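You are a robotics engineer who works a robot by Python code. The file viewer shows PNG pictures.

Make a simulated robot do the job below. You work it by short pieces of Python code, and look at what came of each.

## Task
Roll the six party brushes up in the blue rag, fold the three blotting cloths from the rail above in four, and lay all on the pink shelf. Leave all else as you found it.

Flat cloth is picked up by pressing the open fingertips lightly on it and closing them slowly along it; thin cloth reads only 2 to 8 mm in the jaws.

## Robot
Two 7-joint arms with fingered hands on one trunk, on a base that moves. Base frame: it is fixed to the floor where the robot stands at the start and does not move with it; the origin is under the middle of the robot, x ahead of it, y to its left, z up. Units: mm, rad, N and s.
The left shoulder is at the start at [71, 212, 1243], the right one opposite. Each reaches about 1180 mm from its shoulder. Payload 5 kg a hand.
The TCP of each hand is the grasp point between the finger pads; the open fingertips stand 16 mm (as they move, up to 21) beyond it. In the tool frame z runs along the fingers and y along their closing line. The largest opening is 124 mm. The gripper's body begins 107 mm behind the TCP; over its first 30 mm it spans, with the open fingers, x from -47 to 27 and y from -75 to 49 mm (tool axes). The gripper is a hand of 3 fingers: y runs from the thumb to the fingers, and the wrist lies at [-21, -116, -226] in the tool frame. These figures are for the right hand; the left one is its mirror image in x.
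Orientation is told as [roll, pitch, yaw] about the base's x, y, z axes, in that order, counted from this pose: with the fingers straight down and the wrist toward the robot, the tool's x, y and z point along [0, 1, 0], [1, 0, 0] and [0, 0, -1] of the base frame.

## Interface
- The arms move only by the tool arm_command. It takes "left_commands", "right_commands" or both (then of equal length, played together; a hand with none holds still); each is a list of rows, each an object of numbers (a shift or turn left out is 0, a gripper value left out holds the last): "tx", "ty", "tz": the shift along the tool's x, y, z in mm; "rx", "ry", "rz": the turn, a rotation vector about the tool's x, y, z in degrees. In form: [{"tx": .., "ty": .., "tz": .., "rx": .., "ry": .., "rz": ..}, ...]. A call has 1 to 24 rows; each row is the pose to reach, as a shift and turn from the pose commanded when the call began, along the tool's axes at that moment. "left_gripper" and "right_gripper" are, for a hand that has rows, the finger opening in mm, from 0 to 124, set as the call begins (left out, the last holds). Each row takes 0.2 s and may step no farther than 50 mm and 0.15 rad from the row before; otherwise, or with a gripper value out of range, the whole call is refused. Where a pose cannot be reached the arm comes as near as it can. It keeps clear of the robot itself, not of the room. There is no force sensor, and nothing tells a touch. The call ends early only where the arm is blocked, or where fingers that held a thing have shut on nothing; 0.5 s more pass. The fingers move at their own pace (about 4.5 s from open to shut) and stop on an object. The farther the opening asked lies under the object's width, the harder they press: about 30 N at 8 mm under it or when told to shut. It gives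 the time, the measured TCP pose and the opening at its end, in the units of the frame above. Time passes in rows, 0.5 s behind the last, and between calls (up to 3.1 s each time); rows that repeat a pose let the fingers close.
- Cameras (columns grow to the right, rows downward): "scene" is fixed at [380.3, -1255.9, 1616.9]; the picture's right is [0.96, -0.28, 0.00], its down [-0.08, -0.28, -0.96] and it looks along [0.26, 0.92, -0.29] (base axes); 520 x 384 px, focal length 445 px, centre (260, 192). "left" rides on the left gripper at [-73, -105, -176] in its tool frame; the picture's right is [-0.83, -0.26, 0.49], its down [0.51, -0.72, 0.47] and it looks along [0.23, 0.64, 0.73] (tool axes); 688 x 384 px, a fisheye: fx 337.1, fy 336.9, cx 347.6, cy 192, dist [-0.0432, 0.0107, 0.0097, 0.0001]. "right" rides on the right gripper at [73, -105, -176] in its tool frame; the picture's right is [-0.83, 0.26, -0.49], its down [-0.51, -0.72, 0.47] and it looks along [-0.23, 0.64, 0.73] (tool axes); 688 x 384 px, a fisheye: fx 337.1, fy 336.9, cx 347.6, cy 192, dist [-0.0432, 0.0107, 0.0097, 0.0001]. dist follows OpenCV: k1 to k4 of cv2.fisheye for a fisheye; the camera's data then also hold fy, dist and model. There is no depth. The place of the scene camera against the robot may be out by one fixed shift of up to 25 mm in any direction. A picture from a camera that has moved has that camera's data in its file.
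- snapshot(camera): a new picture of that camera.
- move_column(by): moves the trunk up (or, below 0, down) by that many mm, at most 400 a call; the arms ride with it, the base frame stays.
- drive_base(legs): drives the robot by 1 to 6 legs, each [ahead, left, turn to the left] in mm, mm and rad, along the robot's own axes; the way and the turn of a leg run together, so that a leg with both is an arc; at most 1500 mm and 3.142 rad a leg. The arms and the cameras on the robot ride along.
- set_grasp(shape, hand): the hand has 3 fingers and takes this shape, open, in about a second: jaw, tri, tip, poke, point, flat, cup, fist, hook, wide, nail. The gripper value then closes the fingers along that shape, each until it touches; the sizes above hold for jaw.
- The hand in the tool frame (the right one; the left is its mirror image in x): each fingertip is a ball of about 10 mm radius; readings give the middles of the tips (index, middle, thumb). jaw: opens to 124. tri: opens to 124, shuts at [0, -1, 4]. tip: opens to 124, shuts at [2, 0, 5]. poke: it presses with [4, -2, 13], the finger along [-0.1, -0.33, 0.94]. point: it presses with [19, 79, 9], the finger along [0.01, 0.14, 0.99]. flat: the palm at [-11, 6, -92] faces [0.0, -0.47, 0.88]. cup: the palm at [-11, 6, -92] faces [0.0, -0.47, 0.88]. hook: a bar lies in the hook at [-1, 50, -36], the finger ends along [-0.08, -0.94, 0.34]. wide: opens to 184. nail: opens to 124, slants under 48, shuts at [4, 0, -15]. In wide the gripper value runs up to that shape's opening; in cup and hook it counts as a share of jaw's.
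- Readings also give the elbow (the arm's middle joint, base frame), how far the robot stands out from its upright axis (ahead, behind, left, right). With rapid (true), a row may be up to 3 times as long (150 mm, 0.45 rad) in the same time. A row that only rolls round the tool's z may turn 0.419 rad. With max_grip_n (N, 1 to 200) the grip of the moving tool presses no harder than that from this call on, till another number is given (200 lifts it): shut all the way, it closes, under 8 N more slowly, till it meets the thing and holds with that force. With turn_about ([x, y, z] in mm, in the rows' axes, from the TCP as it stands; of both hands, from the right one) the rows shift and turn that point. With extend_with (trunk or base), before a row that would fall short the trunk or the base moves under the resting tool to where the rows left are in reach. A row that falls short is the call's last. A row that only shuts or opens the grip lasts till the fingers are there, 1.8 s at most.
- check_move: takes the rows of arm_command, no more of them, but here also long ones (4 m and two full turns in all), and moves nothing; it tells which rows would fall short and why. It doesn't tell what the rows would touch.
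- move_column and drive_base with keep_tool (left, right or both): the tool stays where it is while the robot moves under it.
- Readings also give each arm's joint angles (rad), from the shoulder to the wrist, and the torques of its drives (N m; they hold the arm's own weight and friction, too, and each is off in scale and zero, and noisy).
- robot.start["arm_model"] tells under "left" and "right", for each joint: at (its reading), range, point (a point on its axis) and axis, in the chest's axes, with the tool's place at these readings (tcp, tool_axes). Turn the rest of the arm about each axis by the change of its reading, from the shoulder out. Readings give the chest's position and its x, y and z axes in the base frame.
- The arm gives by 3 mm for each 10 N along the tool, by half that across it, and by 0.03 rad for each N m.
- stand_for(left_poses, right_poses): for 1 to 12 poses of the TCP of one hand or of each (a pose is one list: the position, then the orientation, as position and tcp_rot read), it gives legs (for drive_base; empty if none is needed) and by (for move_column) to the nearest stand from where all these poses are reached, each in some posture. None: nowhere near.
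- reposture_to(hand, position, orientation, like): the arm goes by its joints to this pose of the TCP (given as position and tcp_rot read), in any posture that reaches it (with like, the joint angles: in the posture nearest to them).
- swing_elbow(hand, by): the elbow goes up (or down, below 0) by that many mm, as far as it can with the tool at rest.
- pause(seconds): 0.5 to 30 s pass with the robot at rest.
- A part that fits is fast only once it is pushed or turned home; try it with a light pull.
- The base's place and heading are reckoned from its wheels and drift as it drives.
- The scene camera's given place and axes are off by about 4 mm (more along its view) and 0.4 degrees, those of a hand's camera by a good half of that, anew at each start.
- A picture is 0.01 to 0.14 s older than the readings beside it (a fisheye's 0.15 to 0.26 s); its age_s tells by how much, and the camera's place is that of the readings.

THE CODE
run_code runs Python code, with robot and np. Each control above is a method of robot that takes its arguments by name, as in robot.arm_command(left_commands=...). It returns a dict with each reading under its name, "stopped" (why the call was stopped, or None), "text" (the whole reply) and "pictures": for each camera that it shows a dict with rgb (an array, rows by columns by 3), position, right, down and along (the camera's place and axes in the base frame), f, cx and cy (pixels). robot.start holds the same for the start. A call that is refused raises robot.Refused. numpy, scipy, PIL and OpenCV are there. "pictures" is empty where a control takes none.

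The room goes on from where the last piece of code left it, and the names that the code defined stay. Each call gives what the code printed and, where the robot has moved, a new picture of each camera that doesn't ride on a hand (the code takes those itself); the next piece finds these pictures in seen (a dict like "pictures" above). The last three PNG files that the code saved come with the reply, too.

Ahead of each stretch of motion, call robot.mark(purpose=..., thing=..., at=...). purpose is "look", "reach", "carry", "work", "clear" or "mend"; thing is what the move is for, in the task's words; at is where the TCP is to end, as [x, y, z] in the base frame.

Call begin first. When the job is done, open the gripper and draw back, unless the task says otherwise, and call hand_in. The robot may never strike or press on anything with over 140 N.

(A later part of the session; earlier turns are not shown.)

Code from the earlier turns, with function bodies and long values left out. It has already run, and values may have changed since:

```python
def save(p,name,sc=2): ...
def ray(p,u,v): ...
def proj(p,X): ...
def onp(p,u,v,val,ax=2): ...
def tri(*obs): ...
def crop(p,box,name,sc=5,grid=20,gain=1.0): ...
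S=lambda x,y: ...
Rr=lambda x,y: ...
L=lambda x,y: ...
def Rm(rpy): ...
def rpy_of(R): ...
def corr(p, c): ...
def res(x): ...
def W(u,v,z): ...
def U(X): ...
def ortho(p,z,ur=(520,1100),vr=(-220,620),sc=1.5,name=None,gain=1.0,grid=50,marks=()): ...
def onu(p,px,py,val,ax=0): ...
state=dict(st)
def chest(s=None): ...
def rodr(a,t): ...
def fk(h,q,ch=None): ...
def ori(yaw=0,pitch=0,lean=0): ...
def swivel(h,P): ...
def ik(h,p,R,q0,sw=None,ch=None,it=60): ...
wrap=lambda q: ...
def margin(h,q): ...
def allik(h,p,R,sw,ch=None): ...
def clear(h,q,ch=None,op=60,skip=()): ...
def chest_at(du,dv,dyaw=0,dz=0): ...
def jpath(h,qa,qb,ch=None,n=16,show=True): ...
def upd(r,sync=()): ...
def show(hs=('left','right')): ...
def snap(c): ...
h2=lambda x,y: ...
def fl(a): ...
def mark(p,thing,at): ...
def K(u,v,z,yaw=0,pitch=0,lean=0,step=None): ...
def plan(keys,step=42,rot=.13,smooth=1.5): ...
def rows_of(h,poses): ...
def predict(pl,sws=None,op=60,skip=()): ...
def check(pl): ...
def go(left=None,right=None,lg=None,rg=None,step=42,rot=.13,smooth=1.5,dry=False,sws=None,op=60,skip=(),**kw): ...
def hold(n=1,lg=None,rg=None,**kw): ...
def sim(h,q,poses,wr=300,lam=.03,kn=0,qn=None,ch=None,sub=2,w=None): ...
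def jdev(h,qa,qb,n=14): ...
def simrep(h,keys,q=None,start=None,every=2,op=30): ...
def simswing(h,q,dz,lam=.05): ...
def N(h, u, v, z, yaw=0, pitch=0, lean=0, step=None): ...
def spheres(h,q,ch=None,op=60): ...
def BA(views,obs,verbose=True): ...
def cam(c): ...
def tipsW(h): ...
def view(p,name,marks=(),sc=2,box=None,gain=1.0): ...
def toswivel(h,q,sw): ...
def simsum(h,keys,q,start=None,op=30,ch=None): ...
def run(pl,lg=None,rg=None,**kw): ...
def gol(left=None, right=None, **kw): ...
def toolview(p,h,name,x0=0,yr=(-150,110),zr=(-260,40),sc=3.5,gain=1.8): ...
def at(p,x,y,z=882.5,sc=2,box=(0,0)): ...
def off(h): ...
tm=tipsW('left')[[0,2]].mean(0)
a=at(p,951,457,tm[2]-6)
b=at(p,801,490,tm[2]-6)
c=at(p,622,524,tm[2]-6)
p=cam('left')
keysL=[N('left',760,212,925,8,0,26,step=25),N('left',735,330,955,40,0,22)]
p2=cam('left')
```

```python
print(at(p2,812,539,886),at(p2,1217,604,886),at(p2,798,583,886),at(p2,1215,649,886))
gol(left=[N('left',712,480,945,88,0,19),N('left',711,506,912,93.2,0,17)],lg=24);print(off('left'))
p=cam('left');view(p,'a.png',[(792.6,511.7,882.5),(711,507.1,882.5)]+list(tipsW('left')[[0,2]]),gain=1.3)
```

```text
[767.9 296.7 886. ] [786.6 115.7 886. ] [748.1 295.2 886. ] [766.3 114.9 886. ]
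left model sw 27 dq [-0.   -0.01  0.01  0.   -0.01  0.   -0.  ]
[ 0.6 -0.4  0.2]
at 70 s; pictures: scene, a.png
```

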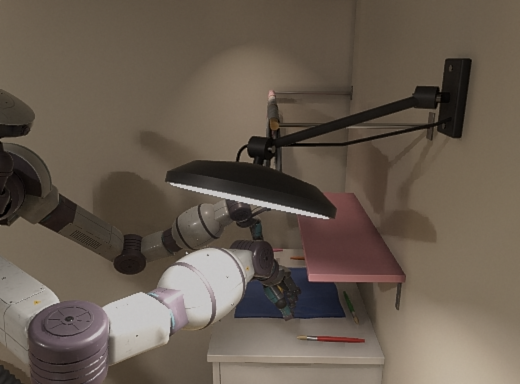

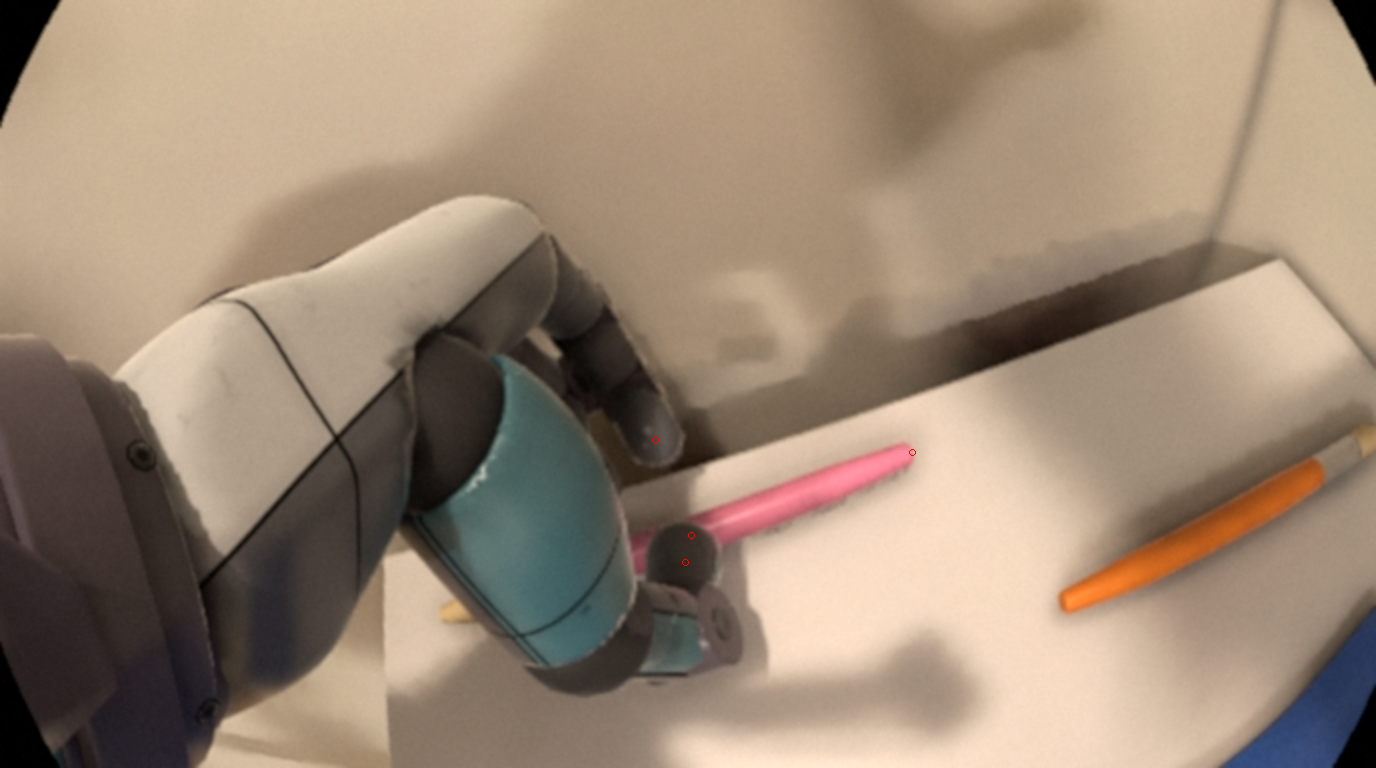

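```python
go(left=[N('left',711,507,887.5,93.2,0,17)],step=14,smooth=1);print(off('left'),state['left_fingertips'])
hold(1,lg=0,max_grip_n=6);print(state['left_grip_width'],state['left_fingertips'])
mark('carry','pink party brush',(742,205,888))
go(left=[N('left',711,506,905,93.2,0,17,step=8),N('left',714,480,930,86,0,17,step=22)],smooth=1)
print(state['left_grip_width'],state['left_fingertips'])
p=cam('left');view(p,'a.png',list(tipsW('left')[[0,2]]),gain=1.3)
```

```text
off left [ 0.  -0.6  1.8]
[ 0.  -0.6  1.8] [[-4.4, 22.5, -13.6], [14.0, -3.7, -56.2], [-3.0, -21.9, -16.4]]
11.9 [[-5.7, 13.4, -14.5], [12.5, -3.0, -70.8], [-2.8, -15.8, -17.9]]
7.6 [[-5.2, 11.7, -14.7], [13.2, -4.3, -64.8], [-3.4, -14.2, -16.7]]
at 75 s; pictures: scene, a.png
```

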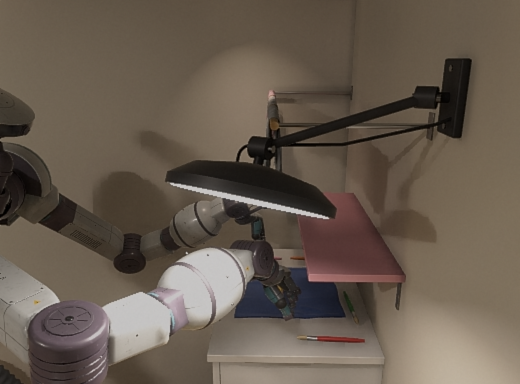

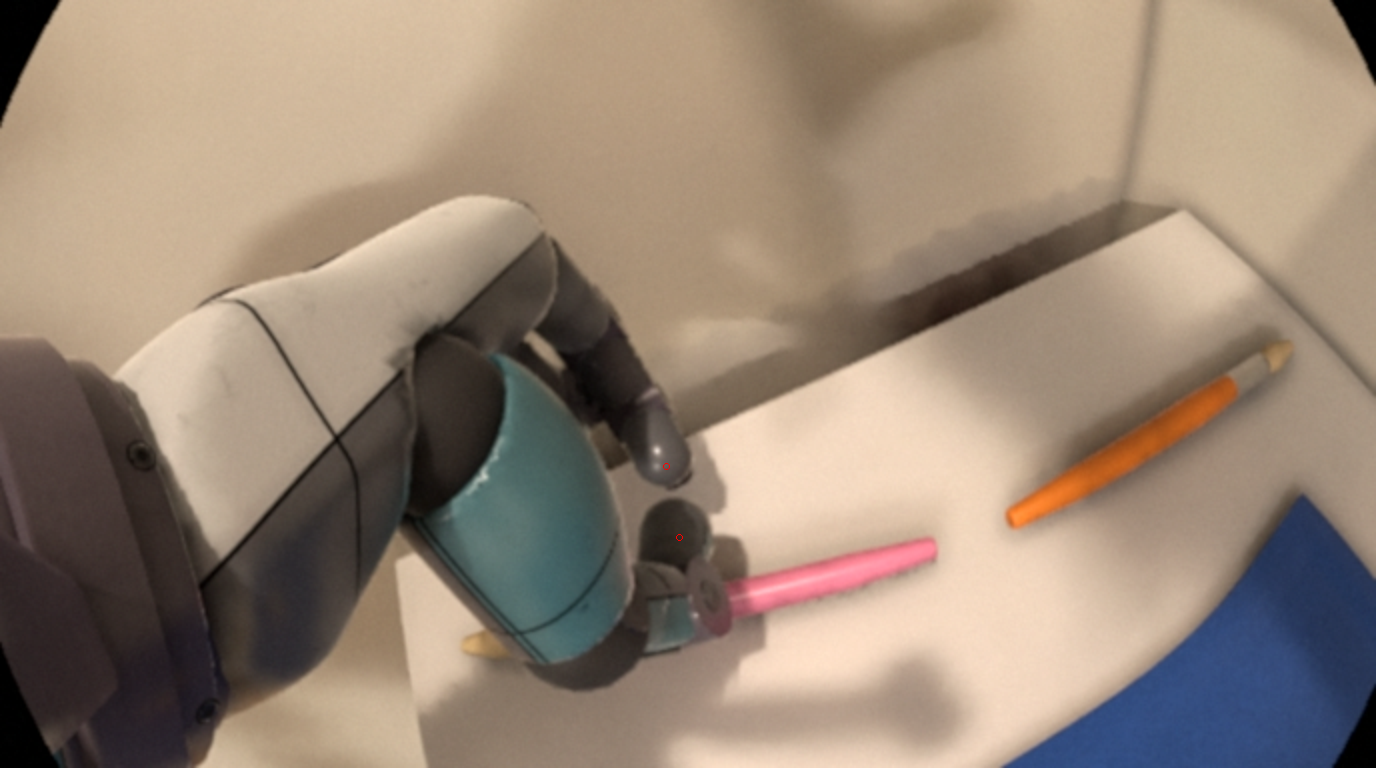

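```python
e_=at(p,936,549);m_=at(p,730,600);t_=at(p,462,646);print(e_,m_,t_,np.degrees(np.arctan2(e_[1]-t_[1],e_[0]-t_[0]))+90,np.linalg.norm(e_-t_))
print(at(p,1012,519),at(p,1293,346))
```

```text
[789.8 445.1 882.5] [717.  460.6 882.5] [612.3 481.3 882.5] 78.47296861011307 181.15377445695137
[820.4 441.2 882.5] [1001.4  434.8  882.5]
at 75 s; pictures: none, as the robot has not moved
```

```python
mark('mend','pink party brush',(712,461,872))
go(left=[N('left',708,462.3,912,78.5,0,17,step=10),N('left',708,462.3,887,78.5,0,17,step=12)],lg=25,smooth=1);print(off('left'),state['left_fingertips'],state['left_grip_width'])
p=cam('left');view(p,'a.png',list(tipsW('left')[[0,2]]),gain=1.3,sc=4,box=(220,120,520,384))
hold(3,lg=0,max_grip_n=10);print(state['left_grip_width'],state['left_fingertips'],state['t'])
p=cam('left');view(p,'b.png',list(tipsW('left')[[0,2]]),gain=1.3,sc=4,box=(220,120,520,384))
```

```text
off left [-0.7 -0.9 11. ]
[-0.7 -0.9 11. ] [[-5.3, 22.4, -14.0], [13.9, -3.9, -57.2], [-3.7, -21.2, -19.2]] 25.3
 off left [-0.8 -1.4  9.5]
0.0 [[-7.5, 6.6, -13.7], [13.0, -5.0, -59.9], [-4.6, -9.3, -18.2]] 78.8
at 79 s; pictures: scene, a.png, b.png
```

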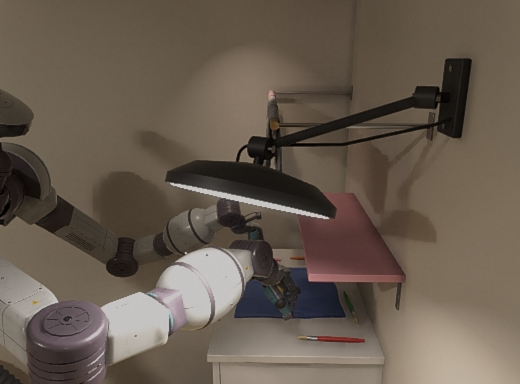

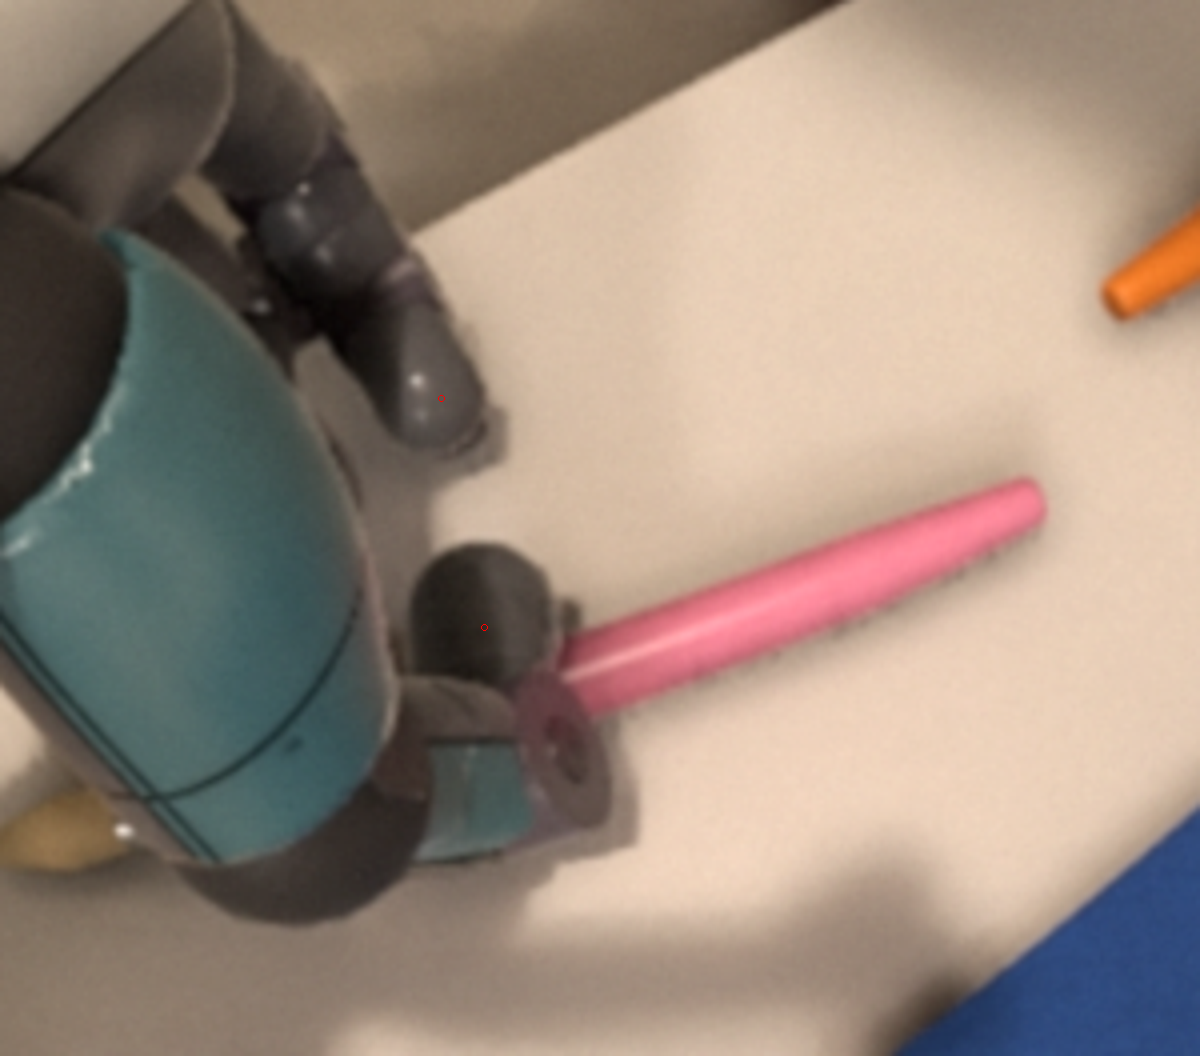

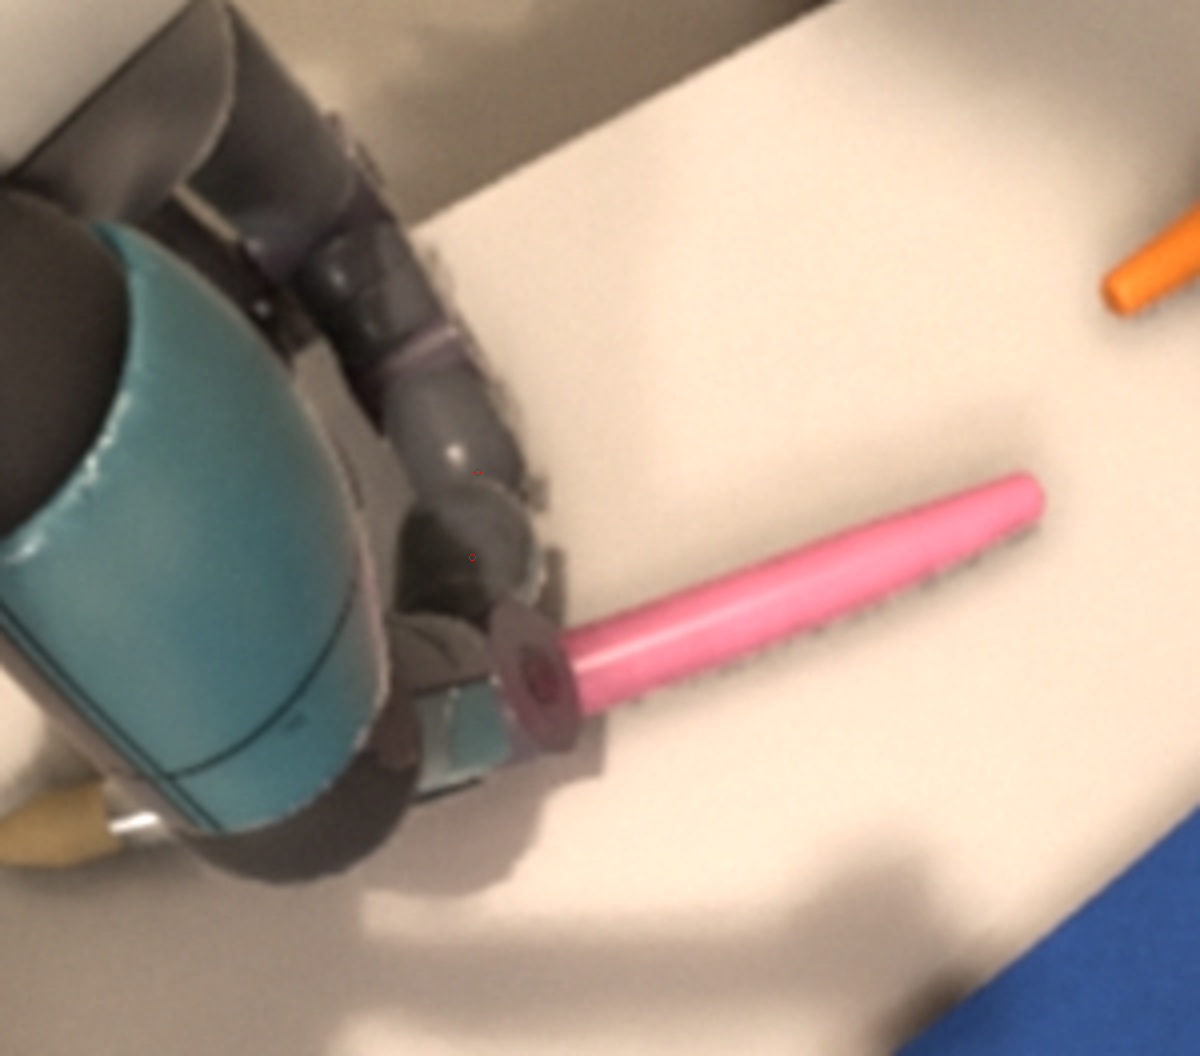

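```python
B=(220,120)
e_=at(p,1040,495,sc=4,box=B);m_=at(p,580,672,sc=4,box=B);t_=at(p,100,825,sc=4,box=B);yw=np.degrees(np.arctan2(e_[1]-t_[1],e_[0]-t_[0]))+90;print(e_,m_,t_,yw)
c_=e_+(t_-e_)/np.linalg.norm(t_-e_)*84;print(c_)
go(left=[N('left',708,462,914,78.5,0,17,step=12),N('left',c_[0],c_[1],914,yw,0,17,step=12)],lg=27,smooth=1)
p=cam('left');view(p,'a.png',[e_,t_,c_]+list(tipsW('left')[[0,2]]),gain=1.3)
```

```text
[785.  419.2 882.5] [710.4 435.2 882.5] [630.2 450.5 882.5] 78.56911548266108
[702.66618303 435.84759994 882.5       ]
at 81 s; pictures: scene, a.png
```

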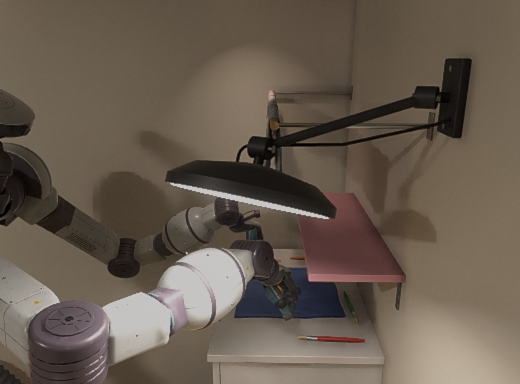

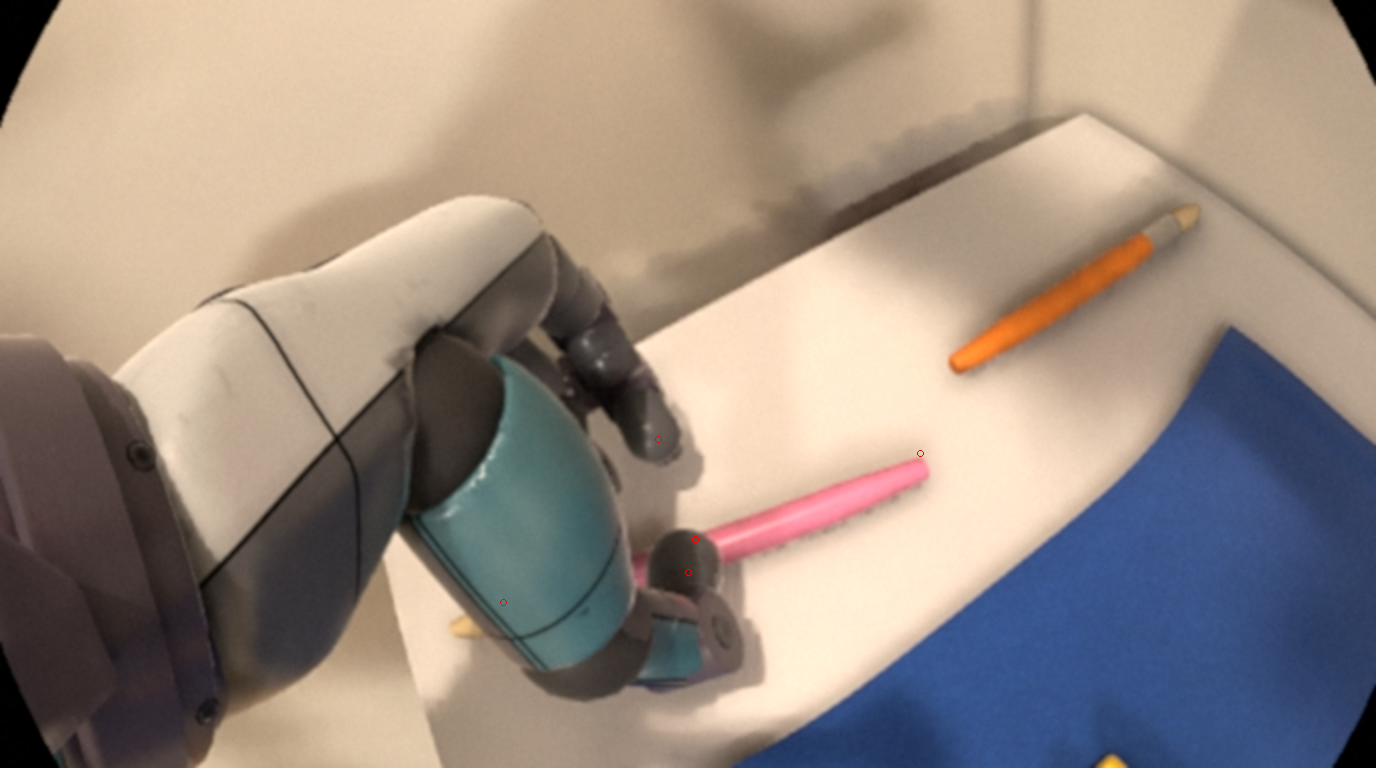

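```python
p_b=cam('left');view(p_b,'a.png',gain=1.3)
def blob(p,f):
    a=p['rgb'].astype(float);m=f(a[...,0],a[...,1],a[...,2]);m[:,:330]=0;y,x=np.nonzero(m);return x.mean().round(1),y.mean().round(1),len(x)
pk=lambda r,g,b:(r>150)&(r>g*1.45)&(b>g*1.0)
print(blob(p,pk),blob(p_b,pk))
e_=at(p,925,468);m_=at(p,716,547);t_=at(p,452,630);yw=np.degrees(np.arctan2(e_[1]-t_[1],e_[0]-t_[0]))+90;print(e_,m_,t_,yw)
c_=e_+(t_-e_)/np.linalg.norm(t_-e_)*84;print(c_)
```

```text
(np.float64(408.0), np.float64(254.7), 1722) (np.float64(408.4), np.float64(254.4), 1695)
[782.8 413.6 882.5] [707.5 429.6 882.5] [606.6 449.8 882.5] 78.39022318342475
[700.51856239 430.50458593 882.5       ]
at 81 s; pictures: a.png
```

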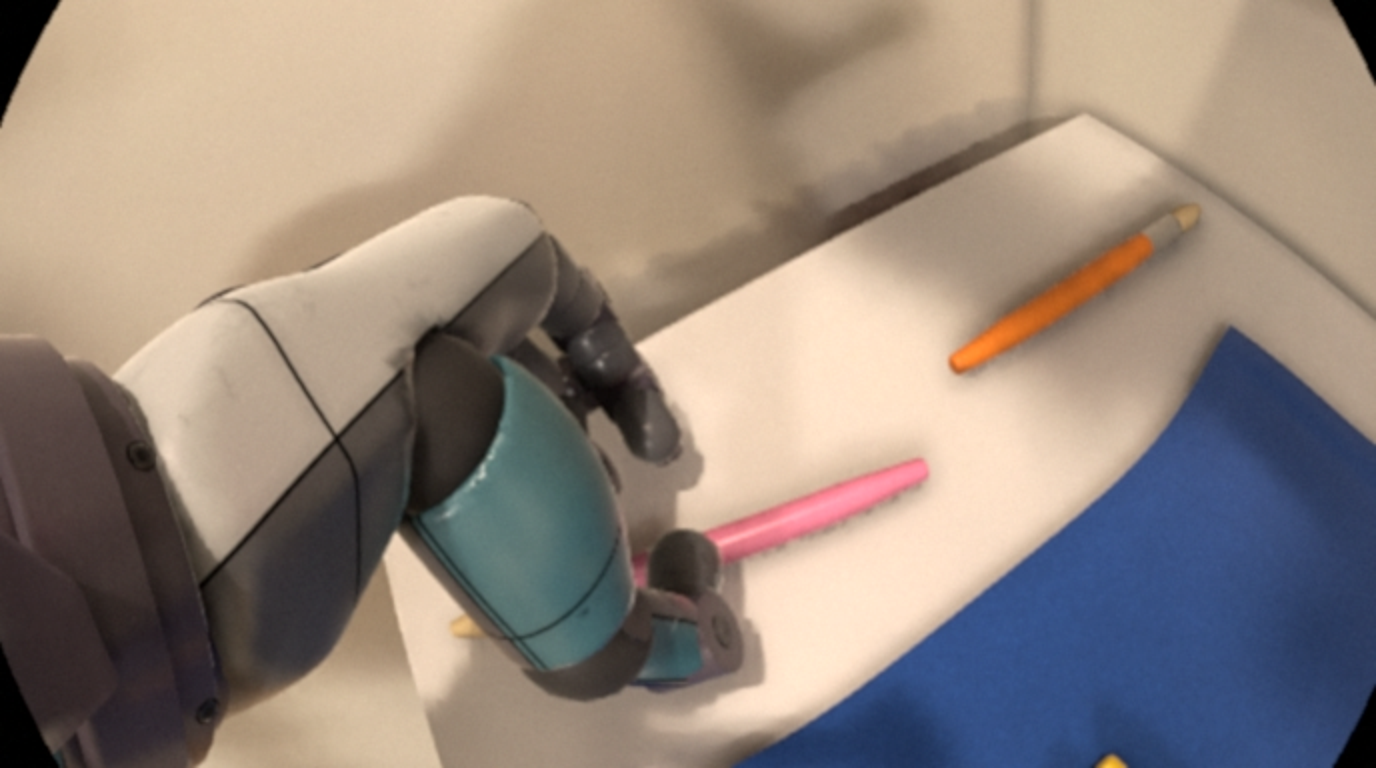

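```python
go(left=[N('left',700.5,430.5,902,78.4,0,17,step=12),N('left',700.5,430.5,887,78.4,0,17,step=12)],smooth=1);print(off('left'),state['left_fingertips'],state['left_grip_width'])
assert off('left')[2]<5
hold(3,lg=0,max_grip_n=9);print(state['left_grip_width'],state['left_fingertips'],state['t'])
p=cam('left');view(p,'a.png',list(tipsW('left')[[0,2]]),gain=1.3,sc=4,box=(220,120,520,384))
assert state['left_grip_width']>2
mark('carry','pink party brush',(740,205,888))
go(left=[N('left',700.5,430.5,905,78.4,0,17,step=8),N('left',705,410,928,72,0,17,step=22)],smooth=1)
print(state['left_grip_width'],state['left_fingertips'])
p=cam('left');view(p,'b.png',list(tipsW('left')[[0,2]]),gain=1.3)
```

```text
off left [ 0.3 -0.7  2.7]
[ 0.3 -0.7  2.7] [[-4.3, 23.4, -13.7], [13.0, -3.8, -55.4], [-2.4, -25.3, -15.9]] 28.9
 off left [ 0.5 -0.8  1.9]
7.5 [[-6.4, 9.7, -14.6], [12.6, -4.5, -67.2], [-3.2, -18.4, -17.0]] 83.9
5.5 [[-6.5, 9.9, -14.1], [11.7, -4.2, -67.3], [-3.3, -16.6, -16.7]]
at 85 s; pictures: scene, a.png, b.png
```

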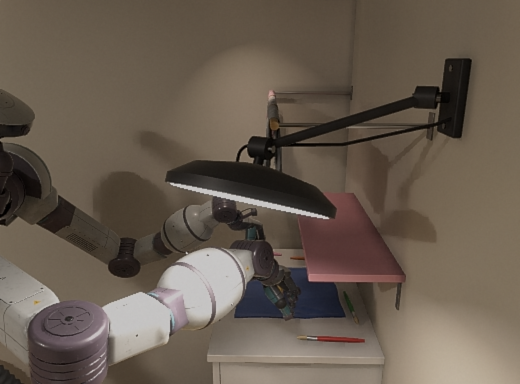

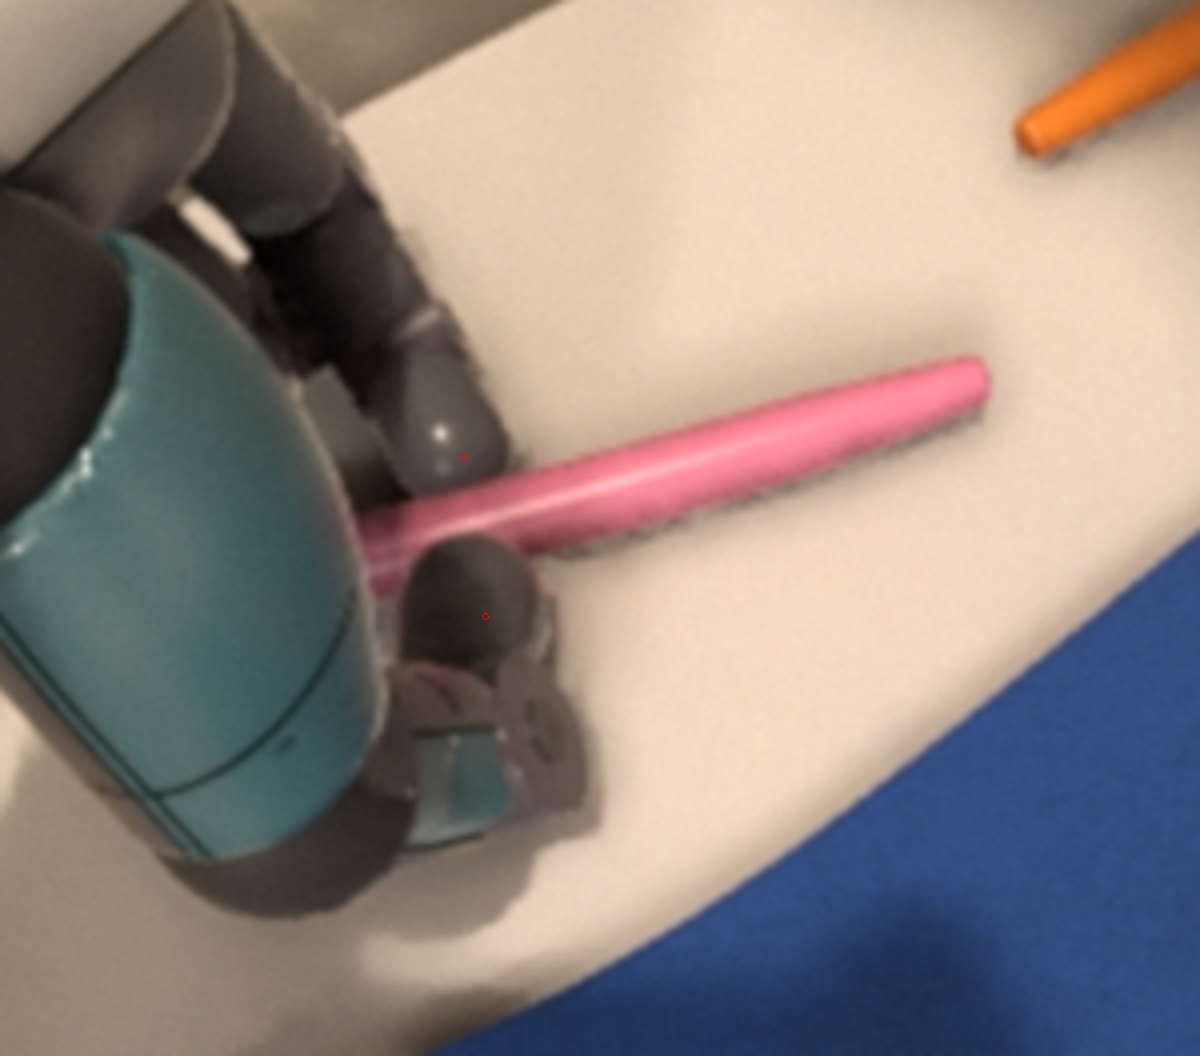

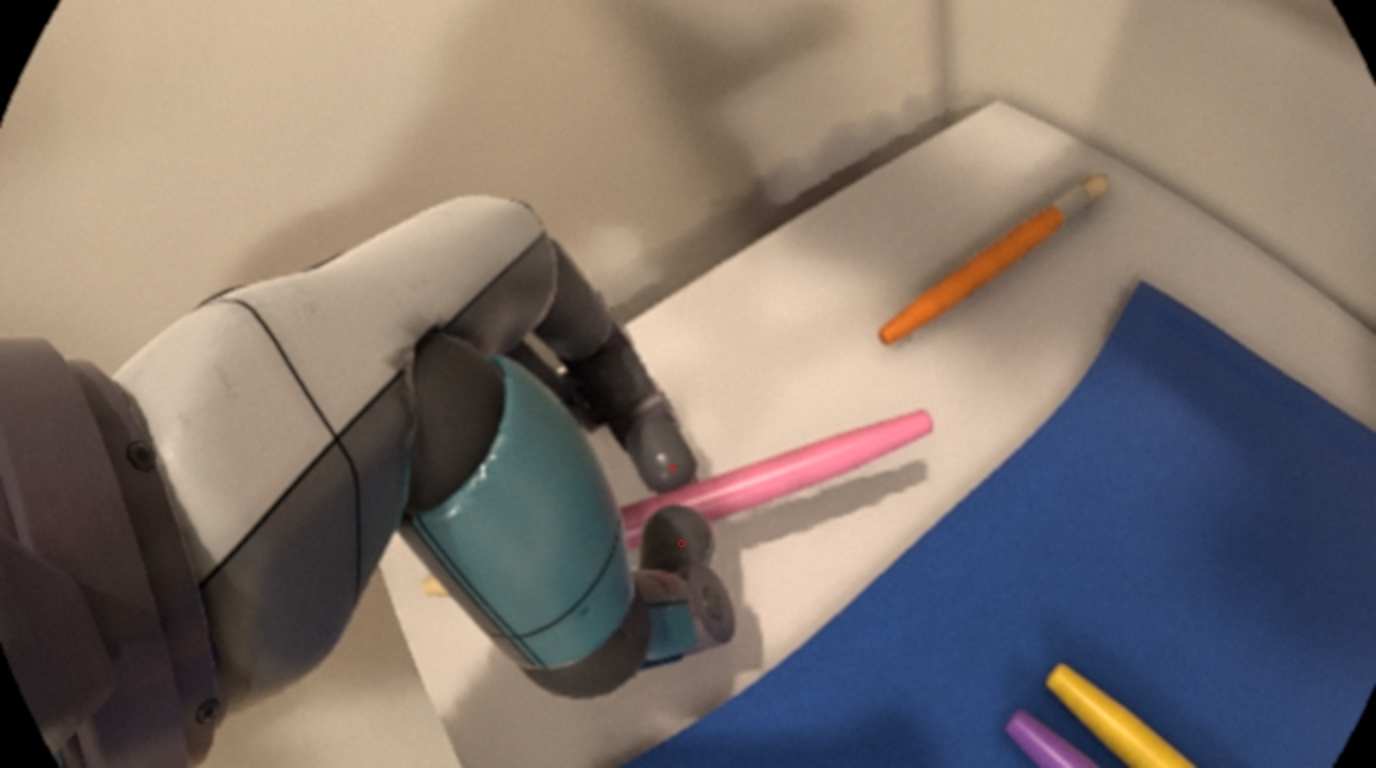

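```python
def inhand(h,p,xy1,xy2):
    tm=tipsW(h)[[0,2]].mean(0);a=at(p,*xy1,tm[2]-6);b=at(p,*xy2,tm[2]-6)
    ang=np.degrees(np.arctan2(a[1]-b[1],a[0]-b[0]))+90;print('tips mid',tm.round(1),a,b,'dir',ang.round(1),'dist to end',np.linalg.norm((a-tm)[:2]).round(1));return ang
inhand('left',p,(929,420),(622,528))
keysL=[N('left',735,270,930,28,0,17),N('left',744,201,917,5,0,17),N('left',744,201,903,5,0,17,step=14)]
gol(left=keysL);print(off('left'),state['left_grip_width'])
p=cam('left');view(p,'a.png',gain=1.3)
simrep('left',[N('left',744,204,925,5,0,17),N('left',770,370,940,60,0,24),N('left',850,440,912,88,0,26),N('left',895,438.5,905,88,0,26),N('left',895,438.5,887,88,0,26)],every=2,op=25);
```

```text
tips mid [705.1 406.3 929. ] [783.9 380.8 923. ] [687.5 414.  923. ] dir 71.0 dist to end 82.8
 off left [ 0.3 -0.9  2.4]
left model sw 33 dq [-0.   -0.01  0.01  0.   -0.01 -0.   -0.  ]
[ 0.3 -0.9  2.4] 4.2
0 [744. 204. 898.] [ 1.14  0.37 -0.45  1.65  0.6  -1.39  0.54] sw 32 elb [240. 394. 912.] (60, 'knuckle', 'table') err 0
2 [750. 241. 913.] [ 1.13  0.38 -0.4   1.68  0.49 -1.42  0.7 ] sw 31 elb [234. 398. 910.] (75, 'knuckle', 'table') err 0
4 [758. 284. 917.] [ 1.11  0.37 -0.36  1.69  0.33 -1.46  0.9 ] sw 29 elb [228. 396. 904.] (78, 'knuckle', 'table') err 0
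6 [765. 328. 921.] [ 1.11  0.35 -0.32  1.68  0.18 -1.51  1.08] sw 27 elb [230. 389. 901.] (81, 'knuckle', 'table') err 0
8 [778. 371. 922.] [ 1.13  0.32 -0.3   1.62  0.03 -1.55  1.25] sw 25 elb [241. 379. 904.] (77, 'cam', 'shelf') err 0
10 [817. 408. 909.] [ 1.2   0.26 -0.3   1.43 -0.13 -1.55  1.44] sw 23 elb [274. 356. 921.] (23, 'cam', 'shelf') err 0
12 [867. 438. 895.] [ 1.32  0.2  -0.31  1.16 -0.26 -1.5   1.62] sw 21 elb [320. 332. 959.] (11, 'cam', 'shelf') err 0
14 [898. 438. 872.] [ 1.38  0.16 -0.32  0.98 -0.28 -1.41  1.66] sw 20 elb [341. 318. 980.] (28, 'wrist', 'shelf') err 0
at 88 s; pictures: scene, a.png
```

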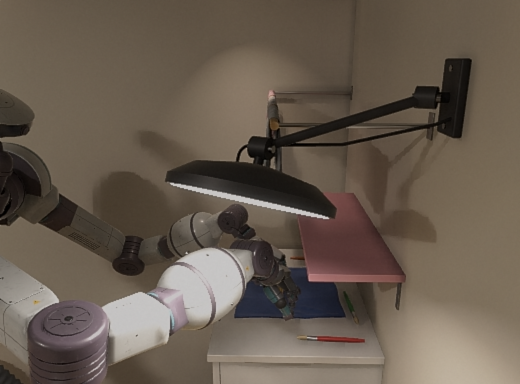

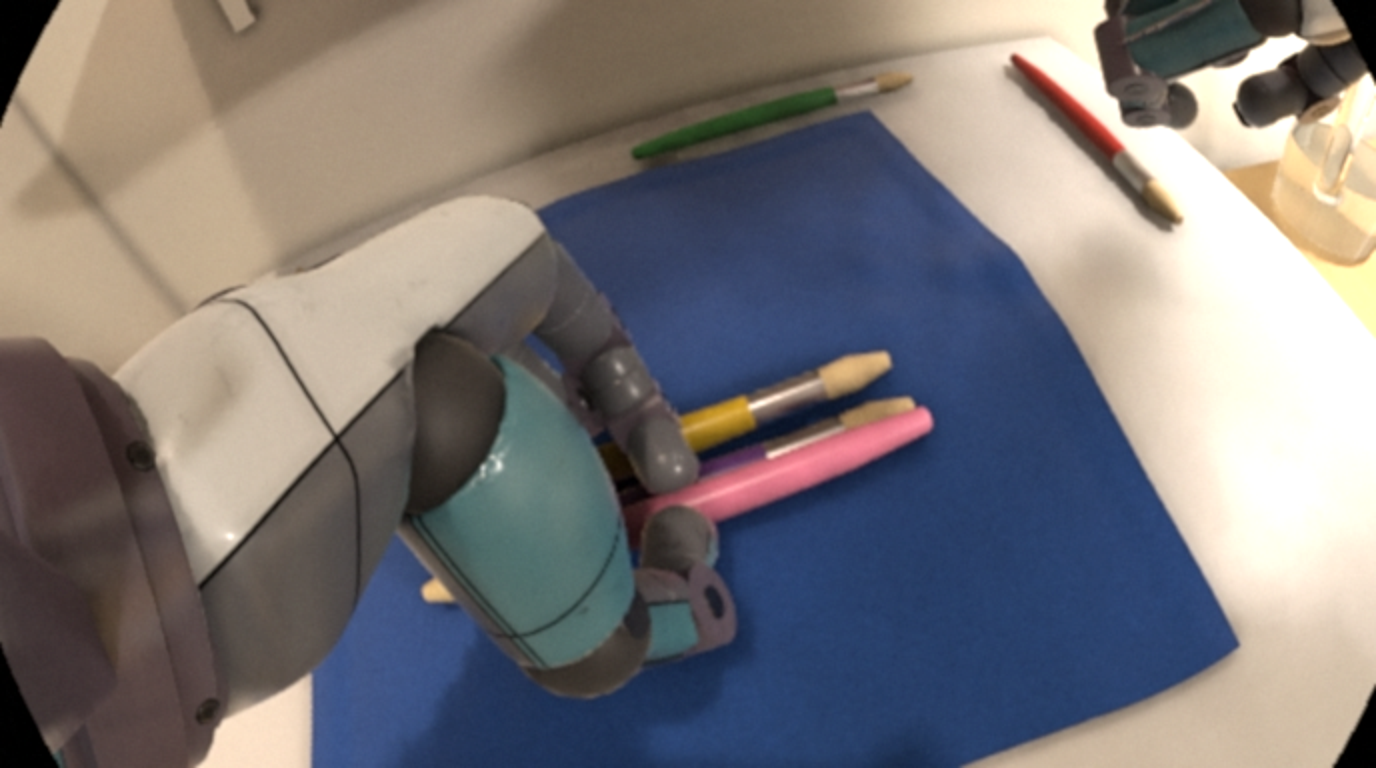

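```python
mark('clear','pink party brush',(744,204,915))
run({'left':[N('left',744,201,906,5,0,17)[:2]]*2},lg=20)
mark('reach','orange party brush',(898,438,872))
gol(left=[N('left',744,204,926,5,0,17,step=25),N('left',765,370,935,60,0,25),N('left',815,437,910,86,0,27)],lg=26)
p=cam('left');view(p,'a.png',[(820.4,441.2,882.5),(1001.4,434.8,882.5),(895,438.5,882.5)],gain=1.3);ps=cam('scene');view(ps,'b.png',sc=6,box=(190,180,400,350),gain=1.5)
show(['left'])
```

```text
left model sw 21 dq [ 0.    0.    0.    0.    0.01 -0.   -0.  ]
left tcp [818.8 436.2 895.5] ypl [85.8 -0.3 27.2] w 27.1 q [ 1.2   0.24 -0.27  1.38 -0.24 -1.56  1.58] sw 21 elb [279. 346. 919.] (21, 'cam', 'shelf')
t 92.8 stopped None base [-78.3, -7.9, -0.133] chest [-25.6, -17.4, 1251.9] [-438.0, 126.0]
at 93 s; pictures: scene, a.png, b.png
```

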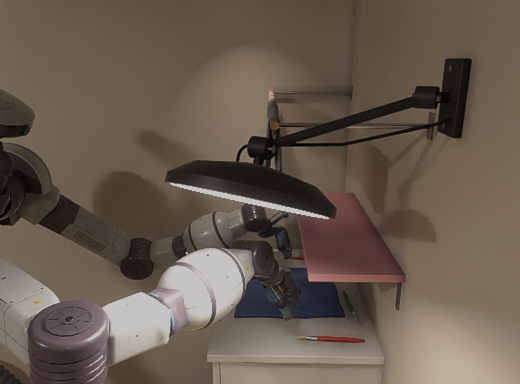

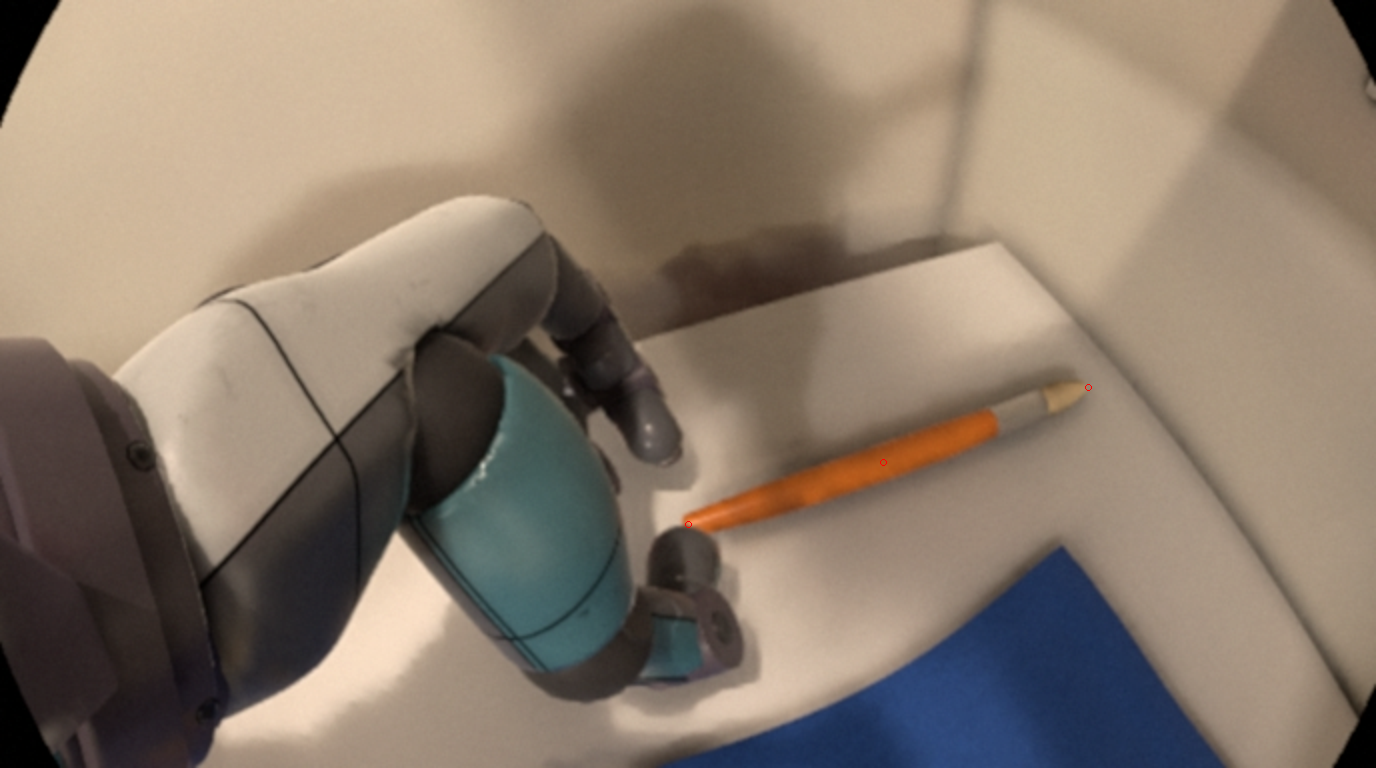

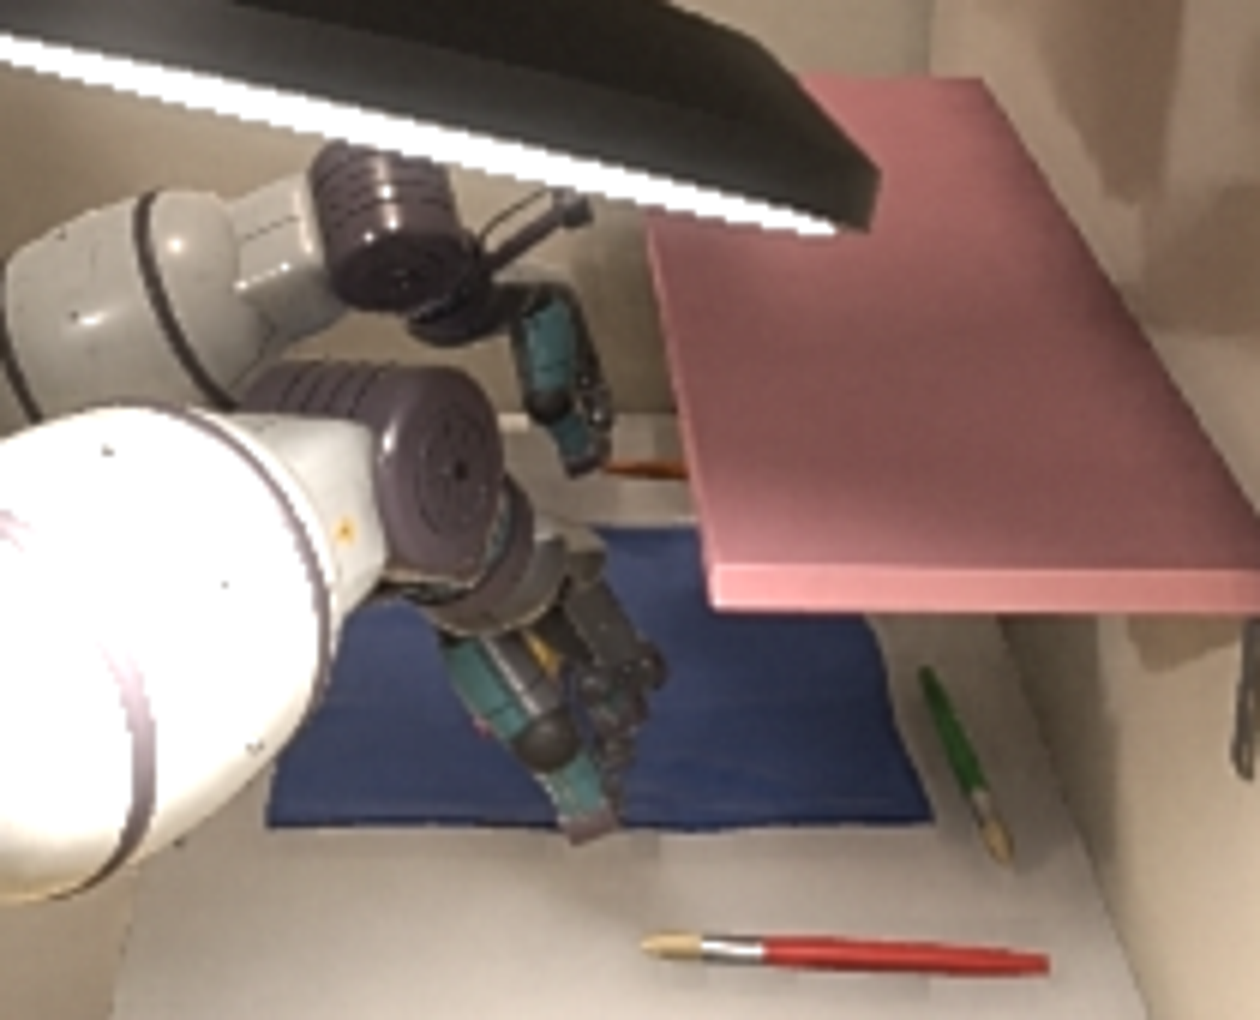

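```python
go(left=[N('left',897,438.7,904,88,0,25,step=35),N('left',897,438.7,887.5,88,0,25,step=10)],smooth=1);print(off('left'),state['left_fingertips'],state['left_grip_width'])
assert off('left')[2]<5.5
hold(3,lg=0,max_grip_n=9);print(state['left_grip_width'],state['left_fingertips'],state['t'])
p=cam('left');view(p,'a.png',list(tipsW('left')[[0,2]]),gain=1.3,sc=4,box=(220,120,520,384))
assert state['left_grip_width']>2
mark('carry','orange party brush',(724,205,888))
go(left=[N('left',895,438.7,903,88,0,25,step=8),N('left',800,432,910,86,0,25,step=32)],smooth=1)
print(state['left_grip_width'],state['left_fingertips'])
p=cam('left');view(p,'b.png',list(tipsW('left')[[0,2]]),gain=1.3)
```

```text
off left [-0.2 -0.1  1.9]
[-0.2 -0.1  1.9] [[-4.5, 22.9, -14.3], [12.5, -3.8, -56.5], [-4.0, -24.7, -16.9]] 27.2
 off left [ 0.2 -1.   1.6]
6.7 [[-6.6, 10.6, -15.7], [11.5, -3.4, -67.9], [-2.5, -17.4, -17.3]] 96.4
4.4 [[-6.4, 9.6, -13.9], [11.7, -3.1, -70.7], [-3.9, -16.9, -16.6]]
at 98 s; pictures: scene, a.png, b.png
```

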